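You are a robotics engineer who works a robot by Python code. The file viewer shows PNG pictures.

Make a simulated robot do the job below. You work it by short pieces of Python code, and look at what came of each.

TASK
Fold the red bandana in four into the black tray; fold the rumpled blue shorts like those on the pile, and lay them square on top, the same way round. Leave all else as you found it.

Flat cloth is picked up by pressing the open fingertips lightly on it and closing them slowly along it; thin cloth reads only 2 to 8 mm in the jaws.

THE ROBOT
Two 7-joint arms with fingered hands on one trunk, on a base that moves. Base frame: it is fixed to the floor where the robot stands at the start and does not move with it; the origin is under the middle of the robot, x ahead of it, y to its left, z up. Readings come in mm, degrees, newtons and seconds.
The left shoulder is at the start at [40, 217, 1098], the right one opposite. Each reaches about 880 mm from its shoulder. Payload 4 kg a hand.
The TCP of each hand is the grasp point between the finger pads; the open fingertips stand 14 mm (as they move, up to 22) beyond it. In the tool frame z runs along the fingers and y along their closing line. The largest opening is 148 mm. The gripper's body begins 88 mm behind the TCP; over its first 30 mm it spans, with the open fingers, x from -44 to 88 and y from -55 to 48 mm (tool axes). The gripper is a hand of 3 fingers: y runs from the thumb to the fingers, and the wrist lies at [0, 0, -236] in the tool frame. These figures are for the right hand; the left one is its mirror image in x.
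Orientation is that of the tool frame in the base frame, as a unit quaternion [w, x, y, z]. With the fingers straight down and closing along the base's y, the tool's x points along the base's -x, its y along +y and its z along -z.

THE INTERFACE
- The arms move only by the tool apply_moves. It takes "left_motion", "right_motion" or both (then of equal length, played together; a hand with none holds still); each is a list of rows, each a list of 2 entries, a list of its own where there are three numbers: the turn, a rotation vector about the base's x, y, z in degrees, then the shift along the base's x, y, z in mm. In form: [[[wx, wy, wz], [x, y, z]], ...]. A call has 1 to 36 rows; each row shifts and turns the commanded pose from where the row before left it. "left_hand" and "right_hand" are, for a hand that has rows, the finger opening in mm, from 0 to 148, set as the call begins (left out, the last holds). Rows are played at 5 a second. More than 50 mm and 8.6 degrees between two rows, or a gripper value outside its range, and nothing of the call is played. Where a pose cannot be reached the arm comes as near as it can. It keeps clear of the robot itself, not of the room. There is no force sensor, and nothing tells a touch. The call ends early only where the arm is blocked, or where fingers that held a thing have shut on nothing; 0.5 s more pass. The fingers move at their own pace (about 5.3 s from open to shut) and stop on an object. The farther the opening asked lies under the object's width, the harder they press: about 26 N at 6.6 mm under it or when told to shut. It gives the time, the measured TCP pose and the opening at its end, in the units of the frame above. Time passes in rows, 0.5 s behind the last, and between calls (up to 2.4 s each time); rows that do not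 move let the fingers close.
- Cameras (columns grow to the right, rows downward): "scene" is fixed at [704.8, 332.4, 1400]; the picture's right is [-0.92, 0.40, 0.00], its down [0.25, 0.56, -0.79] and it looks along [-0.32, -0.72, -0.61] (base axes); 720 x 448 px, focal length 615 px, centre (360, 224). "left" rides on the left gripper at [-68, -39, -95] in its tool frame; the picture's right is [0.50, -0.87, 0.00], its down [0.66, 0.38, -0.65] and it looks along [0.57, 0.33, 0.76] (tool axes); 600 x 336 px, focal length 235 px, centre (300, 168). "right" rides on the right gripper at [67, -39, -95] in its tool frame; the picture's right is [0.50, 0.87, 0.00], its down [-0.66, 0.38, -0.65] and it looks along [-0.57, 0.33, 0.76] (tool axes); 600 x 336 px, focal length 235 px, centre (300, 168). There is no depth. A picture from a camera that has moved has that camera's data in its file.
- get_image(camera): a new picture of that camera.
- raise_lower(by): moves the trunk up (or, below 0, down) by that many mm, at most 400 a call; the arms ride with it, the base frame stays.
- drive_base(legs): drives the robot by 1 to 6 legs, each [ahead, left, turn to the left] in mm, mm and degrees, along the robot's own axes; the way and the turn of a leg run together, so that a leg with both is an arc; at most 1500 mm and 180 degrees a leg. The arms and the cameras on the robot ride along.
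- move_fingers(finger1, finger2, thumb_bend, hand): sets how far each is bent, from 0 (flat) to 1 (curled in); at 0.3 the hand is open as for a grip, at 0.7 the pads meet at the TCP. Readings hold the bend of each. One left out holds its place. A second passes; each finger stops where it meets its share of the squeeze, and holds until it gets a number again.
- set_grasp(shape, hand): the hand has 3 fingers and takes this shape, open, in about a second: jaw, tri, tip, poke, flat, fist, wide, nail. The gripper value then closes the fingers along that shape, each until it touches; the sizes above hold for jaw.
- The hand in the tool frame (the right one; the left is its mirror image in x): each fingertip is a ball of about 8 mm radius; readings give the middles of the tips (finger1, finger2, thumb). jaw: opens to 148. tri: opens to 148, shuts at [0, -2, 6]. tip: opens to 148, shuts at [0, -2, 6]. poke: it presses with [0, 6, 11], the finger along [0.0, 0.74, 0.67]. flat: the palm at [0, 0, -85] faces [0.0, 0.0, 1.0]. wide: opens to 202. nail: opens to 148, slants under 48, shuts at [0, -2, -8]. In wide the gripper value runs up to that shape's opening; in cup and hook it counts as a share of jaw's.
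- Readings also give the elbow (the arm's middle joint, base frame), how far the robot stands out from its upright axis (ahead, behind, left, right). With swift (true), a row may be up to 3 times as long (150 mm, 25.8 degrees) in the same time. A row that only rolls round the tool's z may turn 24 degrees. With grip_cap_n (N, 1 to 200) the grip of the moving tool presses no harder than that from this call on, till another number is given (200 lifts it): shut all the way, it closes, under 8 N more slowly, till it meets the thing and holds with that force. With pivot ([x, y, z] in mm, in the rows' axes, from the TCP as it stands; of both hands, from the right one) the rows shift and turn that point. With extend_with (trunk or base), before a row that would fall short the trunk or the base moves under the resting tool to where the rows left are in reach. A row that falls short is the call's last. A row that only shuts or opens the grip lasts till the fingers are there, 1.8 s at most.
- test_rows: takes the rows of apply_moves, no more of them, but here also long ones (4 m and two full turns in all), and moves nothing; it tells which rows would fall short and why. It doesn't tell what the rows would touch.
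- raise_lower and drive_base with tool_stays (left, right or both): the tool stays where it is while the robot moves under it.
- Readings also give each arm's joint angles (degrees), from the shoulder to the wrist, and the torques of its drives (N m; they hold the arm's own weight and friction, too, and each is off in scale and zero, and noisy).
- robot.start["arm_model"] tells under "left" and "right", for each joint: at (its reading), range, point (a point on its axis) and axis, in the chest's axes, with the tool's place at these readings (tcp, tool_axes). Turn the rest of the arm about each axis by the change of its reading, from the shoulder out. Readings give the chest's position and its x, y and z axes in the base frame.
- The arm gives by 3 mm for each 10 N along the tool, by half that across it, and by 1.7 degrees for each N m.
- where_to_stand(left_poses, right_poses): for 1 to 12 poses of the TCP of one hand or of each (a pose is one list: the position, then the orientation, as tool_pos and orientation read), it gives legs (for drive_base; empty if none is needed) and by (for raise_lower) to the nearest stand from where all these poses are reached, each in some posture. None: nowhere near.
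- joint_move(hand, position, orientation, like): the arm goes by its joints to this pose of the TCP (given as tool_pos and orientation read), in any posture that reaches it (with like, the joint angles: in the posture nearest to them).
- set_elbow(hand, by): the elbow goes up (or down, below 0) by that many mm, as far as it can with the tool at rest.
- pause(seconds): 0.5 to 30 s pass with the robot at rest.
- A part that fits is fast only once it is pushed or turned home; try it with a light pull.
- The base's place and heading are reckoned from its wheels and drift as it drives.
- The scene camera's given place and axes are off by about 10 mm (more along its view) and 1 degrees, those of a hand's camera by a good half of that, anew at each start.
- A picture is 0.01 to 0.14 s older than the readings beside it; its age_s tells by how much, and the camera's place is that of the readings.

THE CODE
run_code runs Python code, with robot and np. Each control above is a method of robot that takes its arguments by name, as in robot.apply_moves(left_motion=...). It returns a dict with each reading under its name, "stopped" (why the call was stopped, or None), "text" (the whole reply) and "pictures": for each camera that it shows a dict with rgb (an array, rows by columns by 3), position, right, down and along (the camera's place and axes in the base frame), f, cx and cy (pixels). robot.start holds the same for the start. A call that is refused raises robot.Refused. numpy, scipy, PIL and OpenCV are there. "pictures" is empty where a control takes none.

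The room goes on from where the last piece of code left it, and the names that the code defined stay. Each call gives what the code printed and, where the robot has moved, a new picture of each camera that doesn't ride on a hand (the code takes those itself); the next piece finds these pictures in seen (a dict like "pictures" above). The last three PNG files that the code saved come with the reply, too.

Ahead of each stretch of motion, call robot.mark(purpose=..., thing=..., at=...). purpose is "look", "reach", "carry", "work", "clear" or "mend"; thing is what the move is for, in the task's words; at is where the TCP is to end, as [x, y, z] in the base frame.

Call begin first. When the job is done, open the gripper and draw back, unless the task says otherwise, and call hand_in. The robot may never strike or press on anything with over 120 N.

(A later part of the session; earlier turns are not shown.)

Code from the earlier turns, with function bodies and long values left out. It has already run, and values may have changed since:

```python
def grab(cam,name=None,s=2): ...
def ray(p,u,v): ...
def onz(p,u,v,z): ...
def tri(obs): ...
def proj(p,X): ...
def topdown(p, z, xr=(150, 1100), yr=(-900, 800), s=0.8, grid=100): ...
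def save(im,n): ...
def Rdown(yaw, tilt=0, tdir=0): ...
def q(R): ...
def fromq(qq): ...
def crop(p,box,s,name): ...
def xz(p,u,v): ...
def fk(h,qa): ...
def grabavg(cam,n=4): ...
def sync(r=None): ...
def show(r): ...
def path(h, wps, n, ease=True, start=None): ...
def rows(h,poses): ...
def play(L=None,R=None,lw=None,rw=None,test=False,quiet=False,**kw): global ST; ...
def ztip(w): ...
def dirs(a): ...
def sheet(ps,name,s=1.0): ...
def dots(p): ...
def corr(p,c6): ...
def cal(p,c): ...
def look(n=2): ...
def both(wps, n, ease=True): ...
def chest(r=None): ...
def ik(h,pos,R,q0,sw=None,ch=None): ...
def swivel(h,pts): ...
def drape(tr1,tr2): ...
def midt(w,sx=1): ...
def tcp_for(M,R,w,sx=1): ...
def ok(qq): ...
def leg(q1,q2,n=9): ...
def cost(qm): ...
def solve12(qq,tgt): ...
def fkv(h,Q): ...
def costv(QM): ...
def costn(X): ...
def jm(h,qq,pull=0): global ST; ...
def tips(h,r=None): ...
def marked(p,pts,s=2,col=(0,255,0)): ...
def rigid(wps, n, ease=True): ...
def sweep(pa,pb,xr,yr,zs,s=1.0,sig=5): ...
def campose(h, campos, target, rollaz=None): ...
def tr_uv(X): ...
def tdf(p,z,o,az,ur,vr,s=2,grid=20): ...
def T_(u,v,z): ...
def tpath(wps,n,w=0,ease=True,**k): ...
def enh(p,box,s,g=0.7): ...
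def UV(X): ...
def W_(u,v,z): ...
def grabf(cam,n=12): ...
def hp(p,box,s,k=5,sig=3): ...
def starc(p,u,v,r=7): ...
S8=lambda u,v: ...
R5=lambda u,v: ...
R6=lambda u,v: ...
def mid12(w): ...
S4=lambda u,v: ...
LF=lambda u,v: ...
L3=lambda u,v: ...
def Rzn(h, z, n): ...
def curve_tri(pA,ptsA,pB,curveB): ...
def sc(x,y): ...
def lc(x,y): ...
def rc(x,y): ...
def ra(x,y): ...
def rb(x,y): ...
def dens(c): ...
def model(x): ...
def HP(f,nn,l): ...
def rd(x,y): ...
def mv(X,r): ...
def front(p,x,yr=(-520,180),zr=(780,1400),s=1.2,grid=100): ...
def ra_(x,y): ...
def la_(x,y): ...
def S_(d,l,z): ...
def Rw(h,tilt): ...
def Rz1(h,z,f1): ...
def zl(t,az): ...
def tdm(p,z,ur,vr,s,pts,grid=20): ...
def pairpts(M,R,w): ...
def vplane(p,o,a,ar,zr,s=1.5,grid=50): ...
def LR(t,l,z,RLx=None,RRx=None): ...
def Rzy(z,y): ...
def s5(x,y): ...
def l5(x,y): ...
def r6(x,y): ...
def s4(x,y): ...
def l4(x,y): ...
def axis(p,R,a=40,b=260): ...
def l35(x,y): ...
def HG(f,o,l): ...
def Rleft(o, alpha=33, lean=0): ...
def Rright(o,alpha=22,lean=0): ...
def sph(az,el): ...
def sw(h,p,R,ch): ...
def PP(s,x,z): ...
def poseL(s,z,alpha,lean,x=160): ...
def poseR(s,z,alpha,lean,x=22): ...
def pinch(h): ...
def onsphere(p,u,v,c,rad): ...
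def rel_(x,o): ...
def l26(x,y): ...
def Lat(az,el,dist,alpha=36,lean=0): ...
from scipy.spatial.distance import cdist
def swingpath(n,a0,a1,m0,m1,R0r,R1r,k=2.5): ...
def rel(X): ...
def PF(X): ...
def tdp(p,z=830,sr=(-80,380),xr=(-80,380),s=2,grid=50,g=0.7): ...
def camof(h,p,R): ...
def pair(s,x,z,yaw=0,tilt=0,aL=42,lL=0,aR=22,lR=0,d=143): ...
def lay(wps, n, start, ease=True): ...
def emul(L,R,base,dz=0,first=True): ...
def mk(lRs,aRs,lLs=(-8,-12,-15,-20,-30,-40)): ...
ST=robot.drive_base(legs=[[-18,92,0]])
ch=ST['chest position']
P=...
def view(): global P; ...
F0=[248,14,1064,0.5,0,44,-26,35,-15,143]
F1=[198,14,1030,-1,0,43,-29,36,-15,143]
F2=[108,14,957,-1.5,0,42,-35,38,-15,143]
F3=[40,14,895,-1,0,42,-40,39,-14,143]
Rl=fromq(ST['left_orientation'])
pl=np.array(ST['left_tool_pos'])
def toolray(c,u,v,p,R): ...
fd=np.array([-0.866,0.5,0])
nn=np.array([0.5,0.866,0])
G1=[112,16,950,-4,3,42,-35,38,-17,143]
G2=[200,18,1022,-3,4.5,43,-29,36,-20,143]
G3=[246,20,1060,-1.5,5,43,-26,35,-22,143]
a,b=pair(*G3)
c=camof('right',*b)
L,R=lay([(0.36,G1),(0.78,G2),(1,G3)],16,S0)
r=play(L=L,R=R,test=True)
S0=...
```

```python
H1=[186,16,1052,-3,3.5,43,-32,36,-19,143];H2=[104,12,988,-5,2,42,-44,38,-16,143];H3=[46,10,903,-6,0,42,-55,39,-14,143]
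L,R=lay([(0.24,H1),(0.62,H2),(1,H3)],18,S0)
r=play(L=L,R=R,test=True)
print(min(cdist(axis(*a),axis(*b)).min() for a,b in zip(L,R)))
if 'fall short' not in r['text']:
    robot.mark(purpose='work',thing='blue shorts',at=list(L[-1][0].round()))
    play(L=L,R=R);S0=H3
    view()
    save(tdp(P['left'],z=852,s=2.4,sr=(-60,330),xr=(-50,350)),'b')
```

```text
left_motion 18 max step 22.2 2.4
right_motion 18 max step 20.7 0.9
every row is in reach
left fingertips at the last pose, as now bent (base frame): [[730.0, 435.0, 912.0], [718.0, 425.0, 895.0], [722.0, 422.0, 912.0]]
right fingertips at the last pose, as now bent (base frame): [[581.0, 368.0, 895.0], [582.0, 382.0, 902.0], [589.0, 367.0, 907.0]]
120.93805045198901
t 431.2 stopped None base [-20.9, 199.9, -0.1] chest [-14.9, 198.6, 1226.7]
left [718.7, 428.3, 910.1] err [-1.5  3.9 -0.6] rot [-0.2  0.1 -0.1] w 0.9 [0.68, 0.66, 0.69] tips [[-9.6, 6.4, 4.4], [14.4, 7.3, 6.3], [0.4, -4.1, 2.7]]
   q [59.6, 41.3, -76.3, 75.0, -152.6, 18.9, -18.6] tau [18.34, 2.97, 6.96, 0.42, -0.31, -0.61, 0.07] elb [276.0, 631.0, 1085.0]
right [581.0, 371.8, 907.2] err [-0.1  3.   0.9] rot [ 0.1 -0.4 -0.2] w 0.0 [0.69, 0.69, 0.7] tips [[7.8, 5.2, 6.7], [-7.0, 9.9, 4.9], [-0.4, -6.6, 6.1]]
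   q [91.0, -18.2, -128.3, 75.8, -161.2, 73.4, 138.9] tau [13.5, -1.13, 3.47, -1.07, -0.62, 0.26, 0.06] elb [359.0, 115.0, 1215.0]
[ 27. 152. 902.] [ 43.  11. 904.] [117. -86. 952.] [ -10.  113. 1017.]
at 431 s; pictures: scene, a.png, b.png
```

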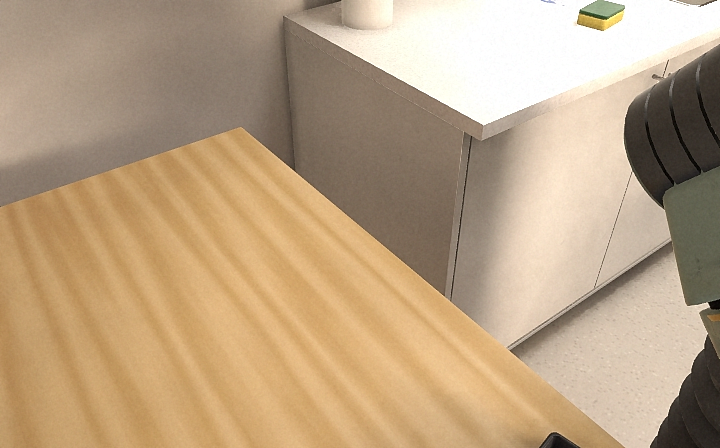

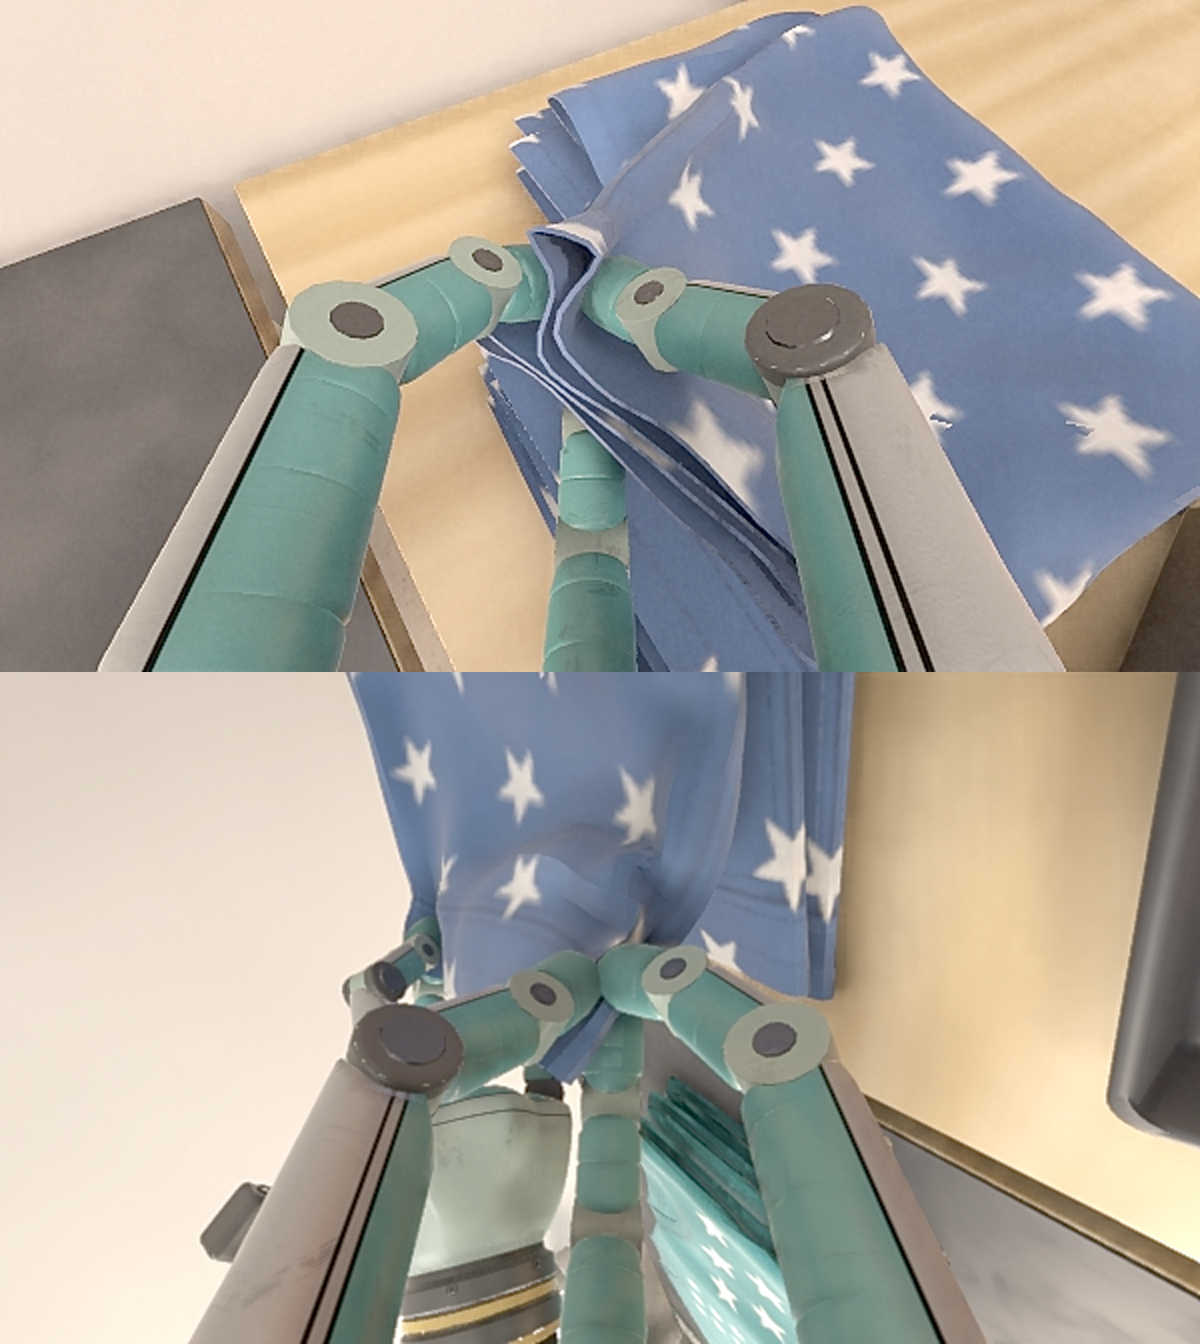

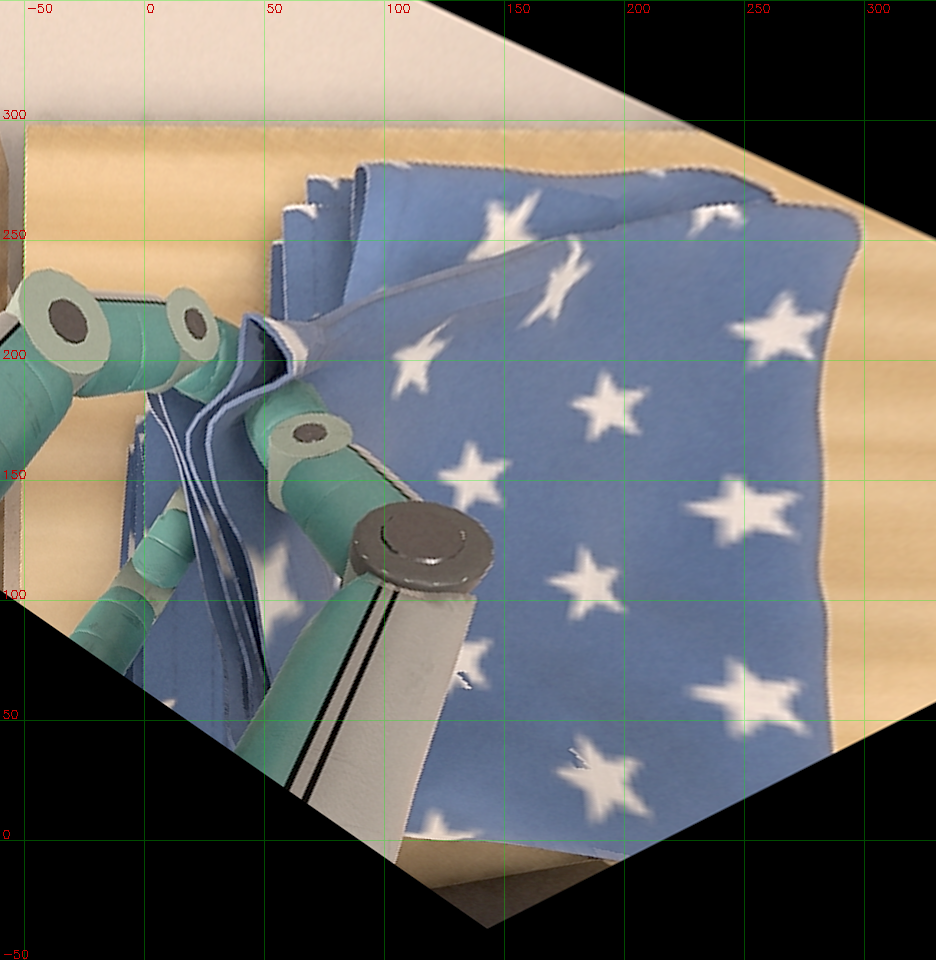

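```python
save(enh(P['right'],(160,0,440,150),4.5,0.6),'a')
X,e=tri([(P['left'],344.5,98.5),(P['right'],207.5,49)]);print(PF(X),e)
# pile's own marks as a check of the two cameras
for n,(u,v) in {'pile star 55,0':(391,96)}.items(): print(n,PF(onz(P['right'],u,v,829)))
for z in (840,850,860):
    print(z,[PF(onz(P['left'],u/2,v/2,z))[:2] for u,v in [(803,256),(843,161),(948,284),(1118,434),(889,74),(981,178),(1123,296)]])
    print('   fold edge',[PF(onz(P['left'],u/2,v/2,z))[:2] for u,v in [(880,12),(930,75),(1040,168),(1195,292)]],'near edge',[PF(onz(P['left'],u/2,v/2,z))[:2] for u,v in [(1055,620),(1120,553),(1195,500)]])
```

```text
[ 97. 187. 875.] [0.7, 0.7]
pile star 55,0 [ 51.   7. 829.]
840 [array([149., 152.]), array([209., 184.]), array([200., 104.]), array([207.,  16.]), array([284., 218.]), array([269., 137.]), array([273.,  53.])]
   fold edge [array([323., 261.]), array([307., 205.]), array([307., 125.]), array([310.,  33.])] near edge [array([123.,  -8.]), array([164., -10.]), array([211., -17.])]
850 [array([140., 149.]), array([197., 180.]), array([188., 105.]), array([195.,  22.]), array([267., 212.]), array([253., 136.]), array([257.,  56.])]
   fold edge [array([304., 253.]), array([289., 200.]), array([289., 124.]), array([292.,  38.])] near edge [array([115.,  -1.]), array([155.,  -3.]), array([198., -10.])]
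860 [array([131., 147.]), array([184., 176.]), array([176., 105.]), array([182.,  27.]), array([251., 206.]), array([238., 135.]), array([241.,  60.])]
   fold edge [array([285., 244.]), array([271., 195.]), array([271., 123.]), array([274.,  42.])] near edge [array([108.,   6.]), array([145.,   4.]), array([186.,  -3.])]
at 431 s; pictures: a.png
```

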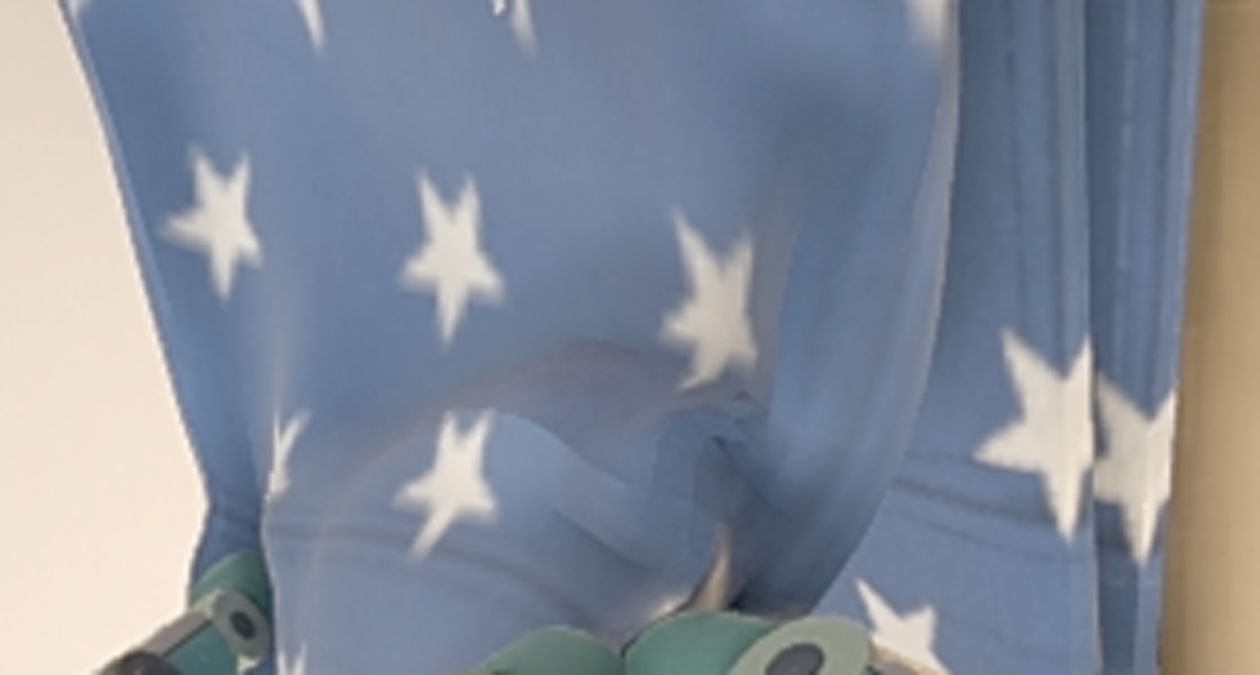

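```python
uv=proj(P['left'],PP(122,151,852))[0]
X,e=tri([(P['left'],*uv),(P['right'],160+321/4.5,52/4.5)]);print(uv.round(1),PF(X),e)
uv=proj(P['left'],PP(101,195,852))[0]
X,e=tri([(P['left'],*uv),(P['right'],160+225/4.5,298/4.5)]);print(uv.round(1),PF(X),e)
# near-edge star (row 155)
uv=proj(P['left'],PP(120,8,852))[0]
X,e=tri([(P['left'],*uv),(P['right'],160+925/4.5,10/4.5)]);print(uv.round(1),PF(X),e)
for z in (845,855,865,875): print(z,[PF(onz(P['right'],160+u/4.5,v/4.5,z))[:2] for u,v in [(450,258),(712,318),(450,485),(958,20),(945,250),(900,470)]])
```

```text
[386.7 134.3] [120. 151. 853.] [0.6, 0.6]
[336.4 107.4] [ 82. 181. 882.] [1.1, 1.1]
[523.5 293.3] [112.   7. 853.] [7.0, 7.0]
845 [array([ 79., 141.]), array([71., 56.]), array([ 18., 189.]), array([104.,   4.]), array([81.,  8.]), array([51., 19.])]
855 [array([ 83., 120.]), array([75., 42.]), array([ 27., 163.]), array([105.,  -5.]), array([84., -1.]), array([57.,  9.])]
865 [array([86., 99.]), array([79., 29.]), array([ 36., 138.]), array([107., -13.]), array([ 88., -10.]), array([63., -0.])]
875 [array([90., 78.]), array([84., 16.]), array([ 46., 112.]), array([108., -21.]), array([ 91., -18.]), array([ 69., -10.])]
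at 431 s; pictures: none, as the robot has not moved
```

```python
K1=[118,13,985,-4,1,43,-44,37,-15,143];K2=[205,20,1080,0,0,45,-30,33,-12,143];K3=[190,34,1165,2,-1.5,47,-20,28,-7,143];K4=[115,48,1250,2,-3,49,-12,24,-2,143];K5=[26,57,1314,0,-3.5,50,-8,22,0,143]
L,R=lay([(0.18,K1),(0.39,K2),(0.56,K3),(0.77,K4),(1,K5)],28,S0)
r=play(L=L,R=R,test=True)
print(min(cdist(axis(*a),axis(*b)).min() for a,b in zip(L,R)),[round(sw('left',p_,R_,ch)) for p_,R_ in L])
if 'fall short' not in r['text']:
    robot.mark(purpose='mend',thing='blue shorts',at=list(L[-1][0].round()))
    play(L=L,R=R);S0=K5
```

```text
left_motion 28 max step 30.7 3.0
right_motion 28 max step 28.8 1.8
every row is in reach
left fingertips at the last pose, as now bent (base frame): [[777.0, 442.0, 1317.0], [762.0, 448.0, 1301.0], [768.0, 432.0, 1309.0]]
right fingertips at the last pose, as now bent (base frame): [[623.0, 402.0, 1304.0], [623.0, 414.0, 1315.0], [629.0, 397.0, 1316.0]]
113.20416473488265 [552, 548, 545, 542, 541, 541, 543, 549, 558, 569, 579, 586, 593, 601, 608, 613, 616, 618, 618, 619, 620, 622, 623, 623, 624, 625, 625, 625]
t 437.2 stopped None base [-20.9, 200.0, -0.1] chest [-14.5, 198.2, 1227.6]
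left [766.2, 438.4, 1311.0] err [-0.3  4.  -1.4] rot [-0.1  0.   0. ] w 0.9 [0.68, 0.66, 0.69] tips [[-9.6, 6.4, 4.4], [14.4, 7.3, 6.3], [0.4, -4.1, 2.7]]
   q [116.4, 18.9, -98.7, 43.7, -120.8, 80.2, -98.1] tau [22.46, -1.49, 3.56, -2.72, -0.6, -0.91, -0.01] elb [339.0, 502.0, 1382.0]
right [621.4, 402.9, 1315.3] err [0.3 3.6 0. ] rot [-0.2  0.3  0. ] w 0.0 [0.69, 0.69, 0.7] tips [[7.8, 5.2, 6.7], [-6.3, 9.9, 4.5], [-0.4, -6.6, 6.1]]
   q [125.3, -12.8, -104.2, 67.4, -133.0, 71.7, 120.8] tau [13.81, 4.58, 4.13, -3.93, -0.92, -0.42, 0.01] elb [308.0, 88.0, 1425.0]
at 437 s; pictures: scene
```

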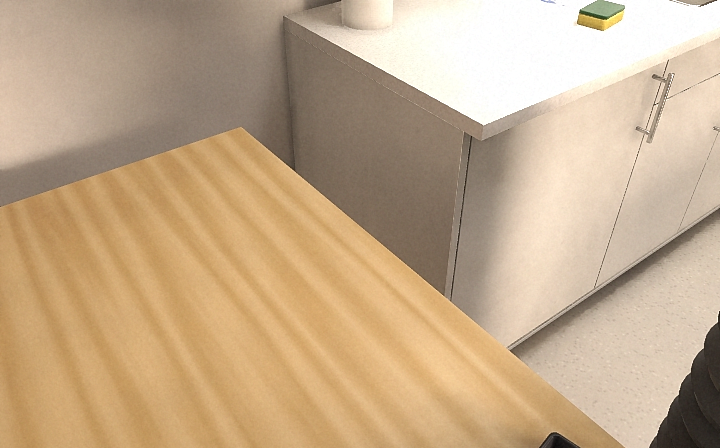

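```python
P=look(3)
save(np.vstack([enh(P['left'],(0,0,600,336),2,0.6),enh(P['right'],(0,0,600,336),2,0.6)]),'a')
save(tdp(P['left'],s=2.2),'b')
print(PF(pinch('left')),PF(pinch('right')),PF(P['left']['position']))
```

```text
[  22.  200. 1304.] [  23.   58. 1314.] [  78.  159. 1410.]
at 442 s; pictures: a.png, b.png
```

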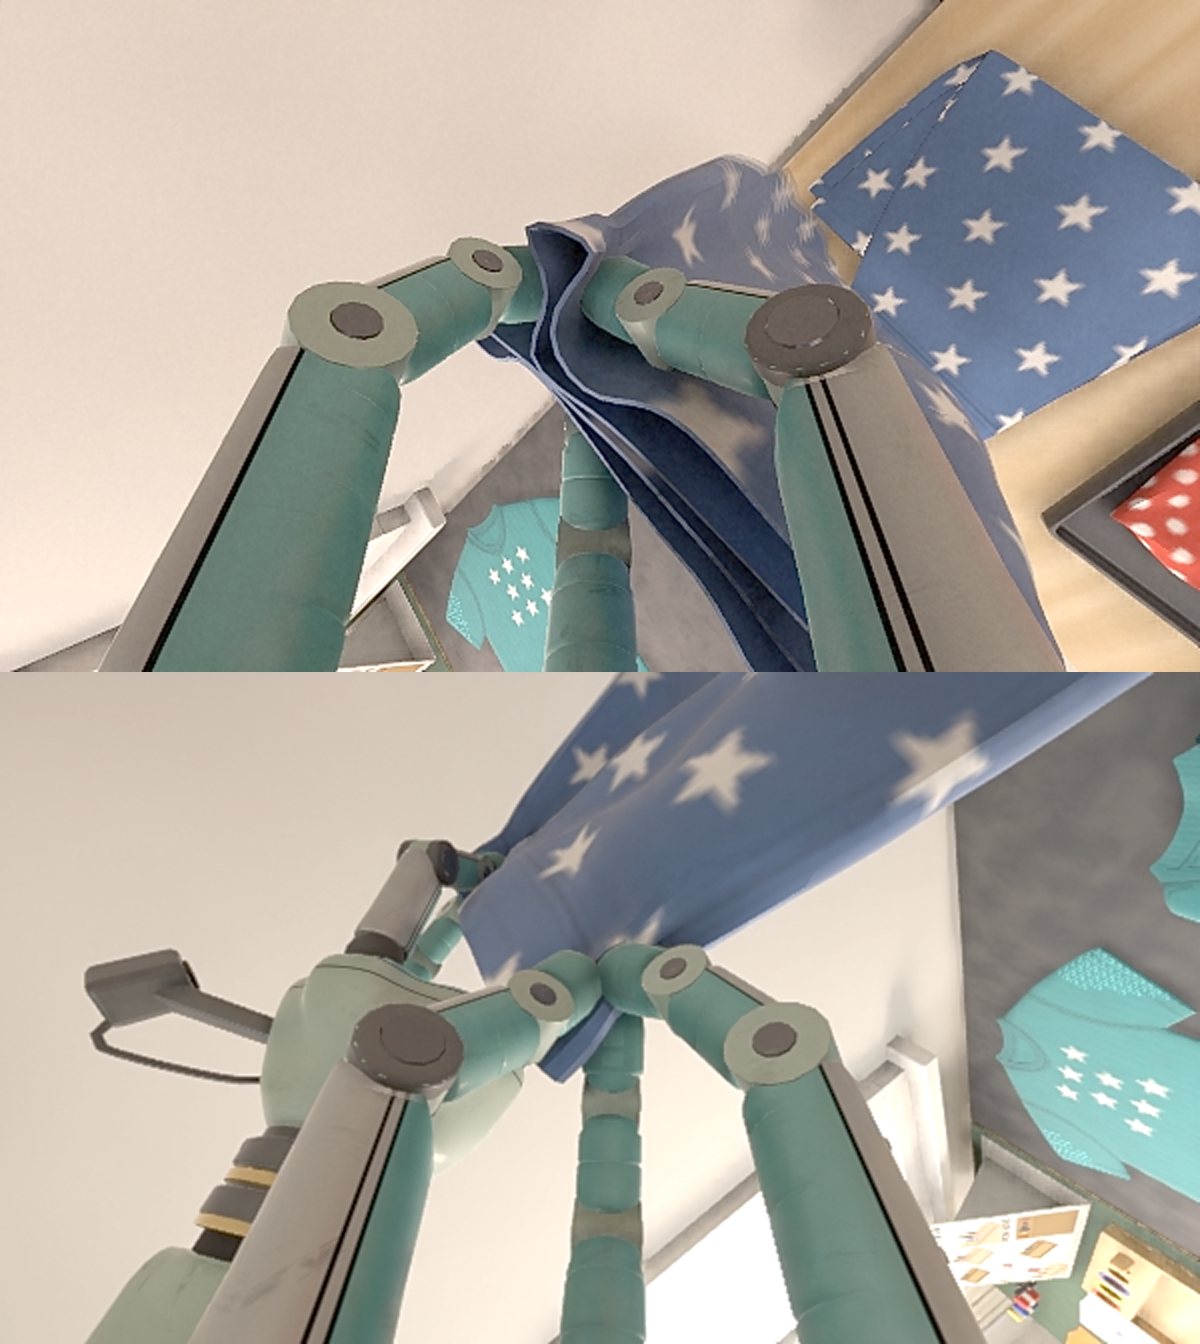

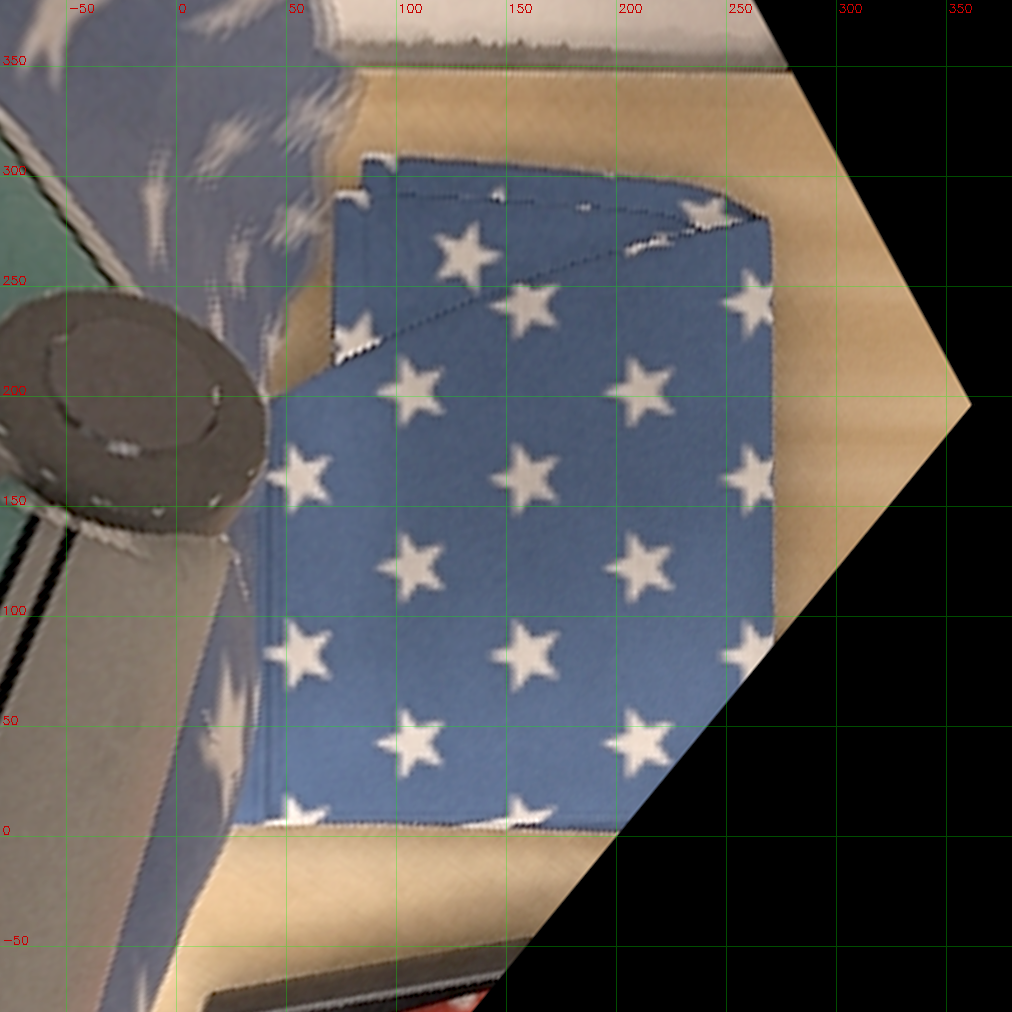

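```python
A=[24,57,1297,-1,-3.5,50,-8,22,0,143];B=[64,56,1277,7,-3.5,49,-9,24,-4,143];C=[108,52,1257,7.5,-3,48,-14,28,-11,143];D1=[152,40,1229,10,-2,47,-22,32,-19,143]
L,R=lay([(0.17,A),(0.45,B),(0.72,C),(1,D1)],22,S0)
r=play(L=L,R=R,test=True)
print([round(sw('left',p_,R_,ch)) for p_,R_ in L],min(cdist(axis(*a),axis(*b)).min() for a,b in zip(L,R)))
if 'fall short' not in r['text']:
    robot.mark(purpose='work',thing='blue shorts',at=list(L[-1][0].round()))
    play(L=L,R=R);S0=D1
    view()
```

```text
left_motion 22 max step 16.2 2.3
right_motion 22 max step 11.0 2.4
every row is in reach
left fingertips at the last pose, as now bent (base frame): [[795.0, 291.0, 1236.0], [782.0, 295.0, 1218.0], [785.0, 282.0, 1230.0]]
right fingertips at the last pose, as now bent (base frame): [[635.0, 273.0, 1221.0], [638.0, 287.0, 1226.0], [642.0, 272.0, 1234.0]]
[624, 623, 621, 620, 618, 618, 618, 620, 623, 625, 626, 627, 627, 627, 627, 626, 625, 624, 622, 621, 620, 619] 113.18579014738647
t 447.0 stopped None base [-20.9, 199.9, -0.1] chest [-14.2, 197.2, 1227.8]
left [784.0, 288.6, 1231.5] err [ 0.   3.5 -0.4] rot [-0.2  0.3  0. ] w 0.9 [0.68, 0.66, 0.69] tips [[-9.6, 6.4, 4.4], [14.4, 7.3, 6.3], [0.4, -4.1, 2.7]]
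   q [105.5, 13.4, -90.0, 47.6, -116.7, 66.4, -85.4] tau [23.07, -0.8, 5.01, -1.86, -0.37, -1.07, -0.02] elb [368.0, 468.0, 1325.0]
right [635.0, 278.5, 1232.5] err [0.3 3.8 0.5] rot [-0.3 -0.1  0.2] w 0.0 [0.69, 0.69, 0.7] tips [[7.9, 4.1, 6.8], [-6.9, 9.5, 5.2], [-0.4, -6.6, 6.1]]
   q [126.7, -8.5, -118.0, 78.2, -130.8, 82.1, 113.8] tau [13.82, 3.3, 3.16, -4.03, -0.8, 0.07, -0.01] elb [314.0, 59.0, 1431.0]
[ 173.  182. 1224.] [ 148.   41. 1229.] [ 193.  -73. 1276.] [ 195.  138. 1340.]
at 448 s; pictures: scene, a.png, b.png
```

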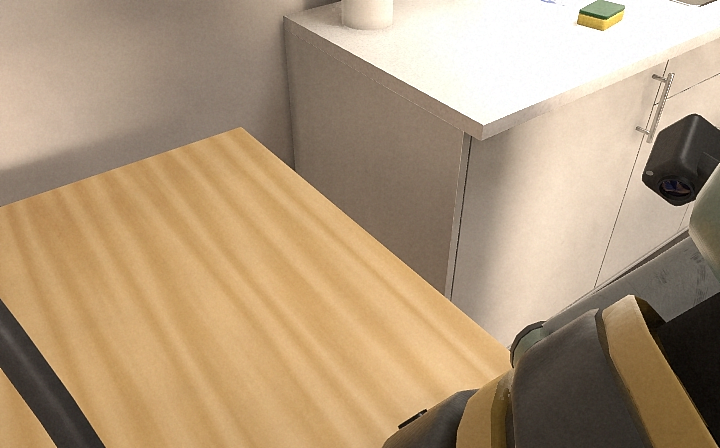

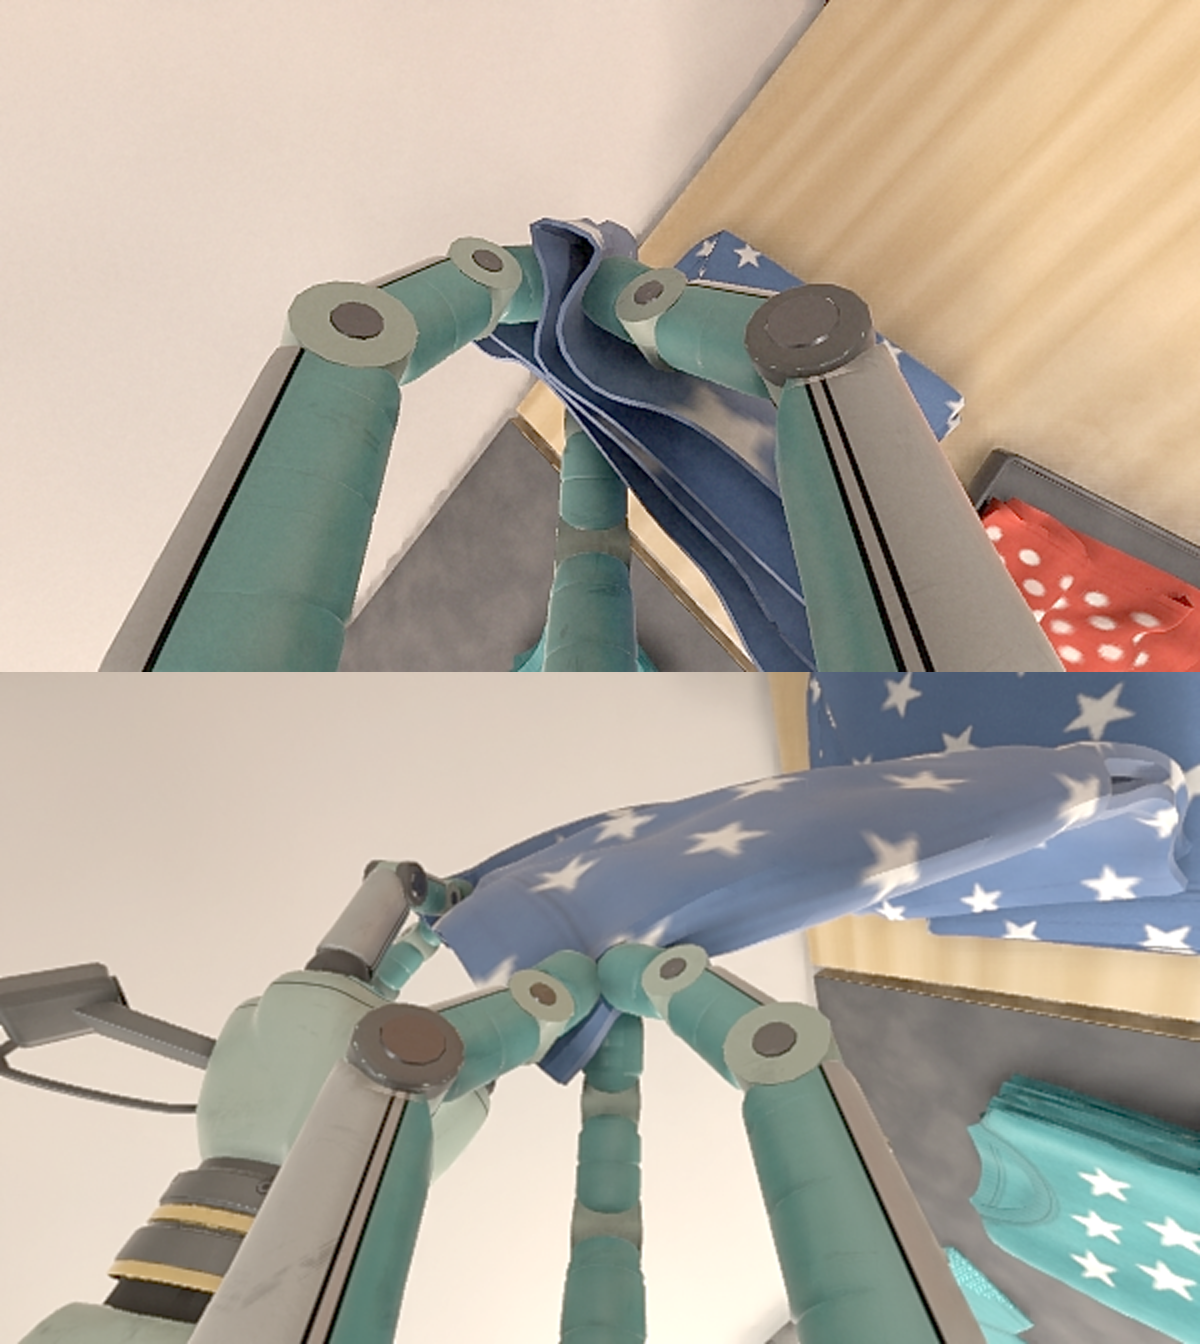

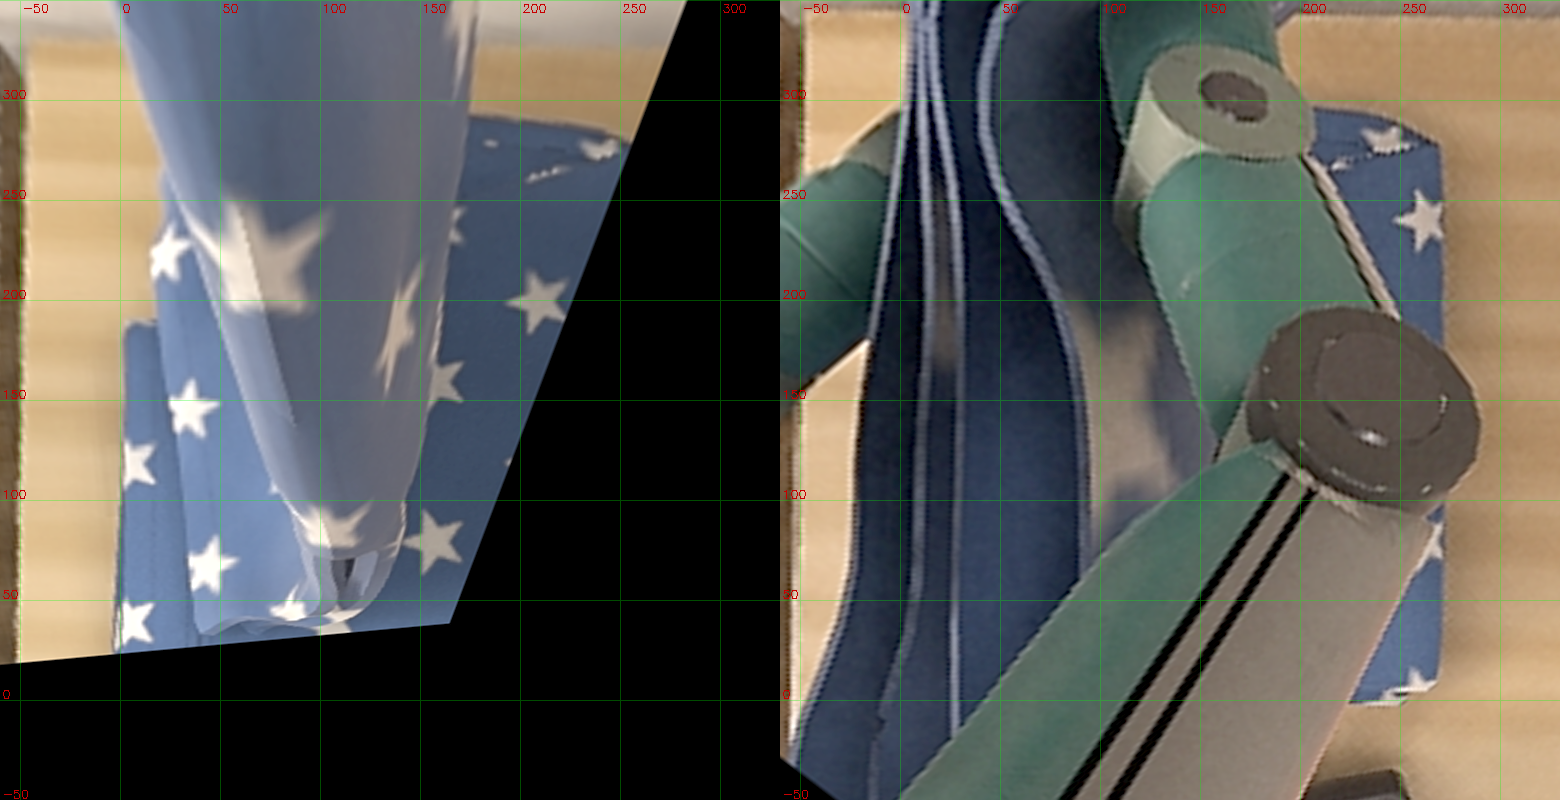

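```python
D4=[141,20,1227,14.8,-0.5,46,-24,32,-19,143]
L,R=lay([(1,D4)],6,S0)
robot.mark(purpose='work',thing='blue shorts',at=list(L[-1][0].round()))
play(L=L,R=R,quiet=True);S0=D4
view()
```

```text
[ 173.  159. 1225.] [ 137.   21. 1227.] [ 172.  -98. 1271.] [ 188.  113. 1342.]
at 450 s; pictures: scene, a.png, b.png
```

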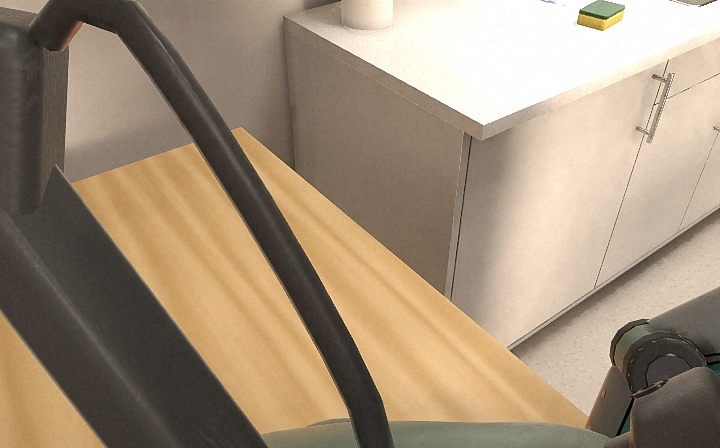

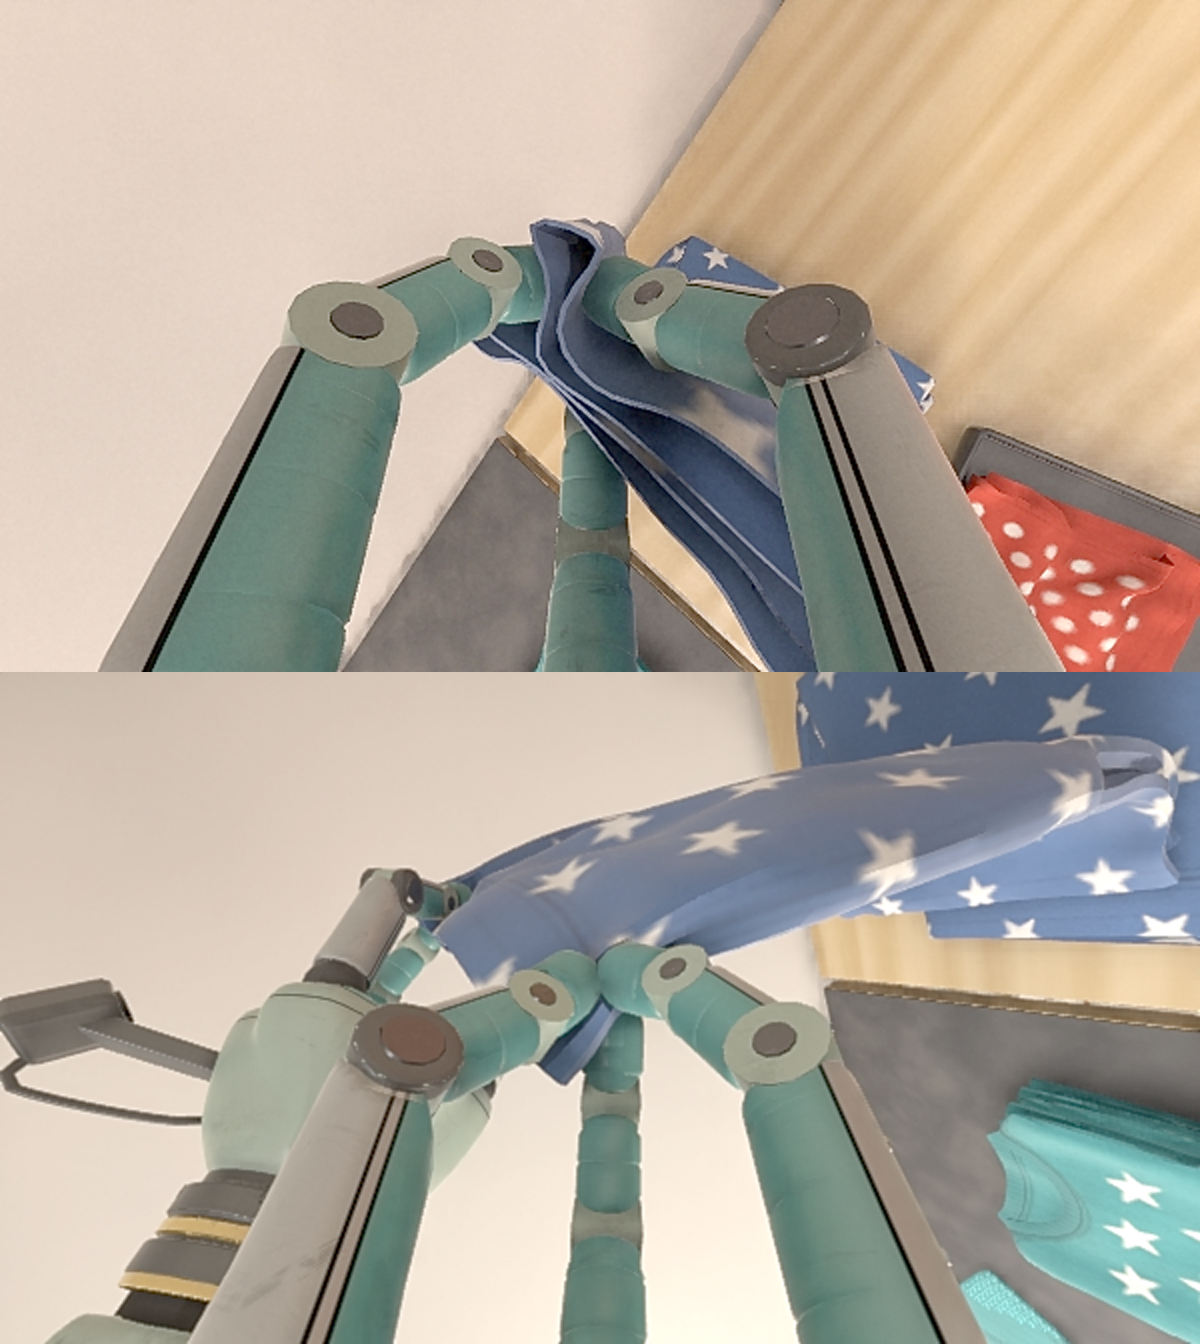

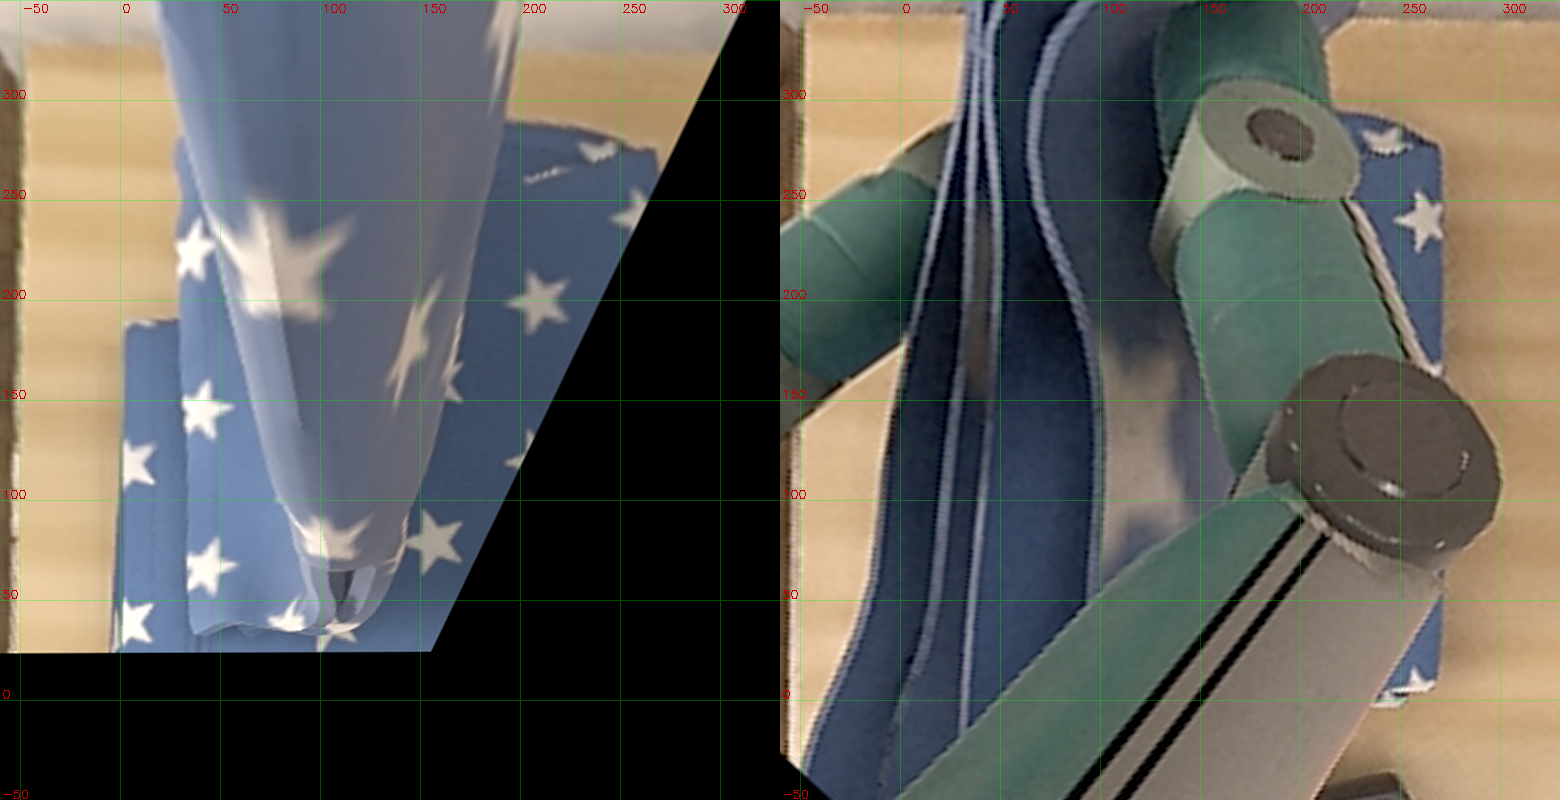

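```python
D5=[166,25,1227,14,-0.5,46,-25,32,-19,143];E1=[213,33,1162,7,1,45,-25,33,-18,143];E2=[246,34,1112,3,2,45,-26,34,-18,143];E3=[260,33,1074,1.5,2.5,44,-27,35,-19,143]
L,R=lay([(1,D5)],4,S0);L2,R2=lay([(0.42,E1),(0.78,E2),(1,E3)],13,D5);L+=L2;R+=R2
r=play(L=L,R=R,test=True)
print([round(sw('left',p_,R_,ch)) for p_,R_ in L],min(cdist(axis(*a),axis(*b)).min() for a,b in zip(L,R)))
if 'fall short' not in r['text']:
    robot.mark(purpose='work',thing='blue shorts',at=list(L[-1][0].round()))
    play(L=L,R=R,quiet=True);S0=E3
    view()
```

```text
left_motion 17 max step 14.9 1.3
right_motion 17 max step 17.3 1.4
every row is in reach
left fingertips at the last pose, as now bent (base frame): [[811.0, 208.0, 1092.0], [798.0, 209.0, 1073.0], [802.0, 197.0, 1087.0]]
right fingertips at the last pose, as now bent (base frame): [[656.0, 166.0, 1067.0], [656.0, 180.0, 1071.0], [662.0, 165.0, 1079.0]]
[601, 605, 608, 611, 611, 612, 613, 614, 615, 616, 617, 618, 618, 619, 620, 621, 622] 115.85697780833549
[ 262.  176. 1079.] [ 258.   33. 1075.] [ 317.  -76. 1117.] [ 279.  132. 1197.]
at 454 s; pictures: scene, a.png, b.png
```

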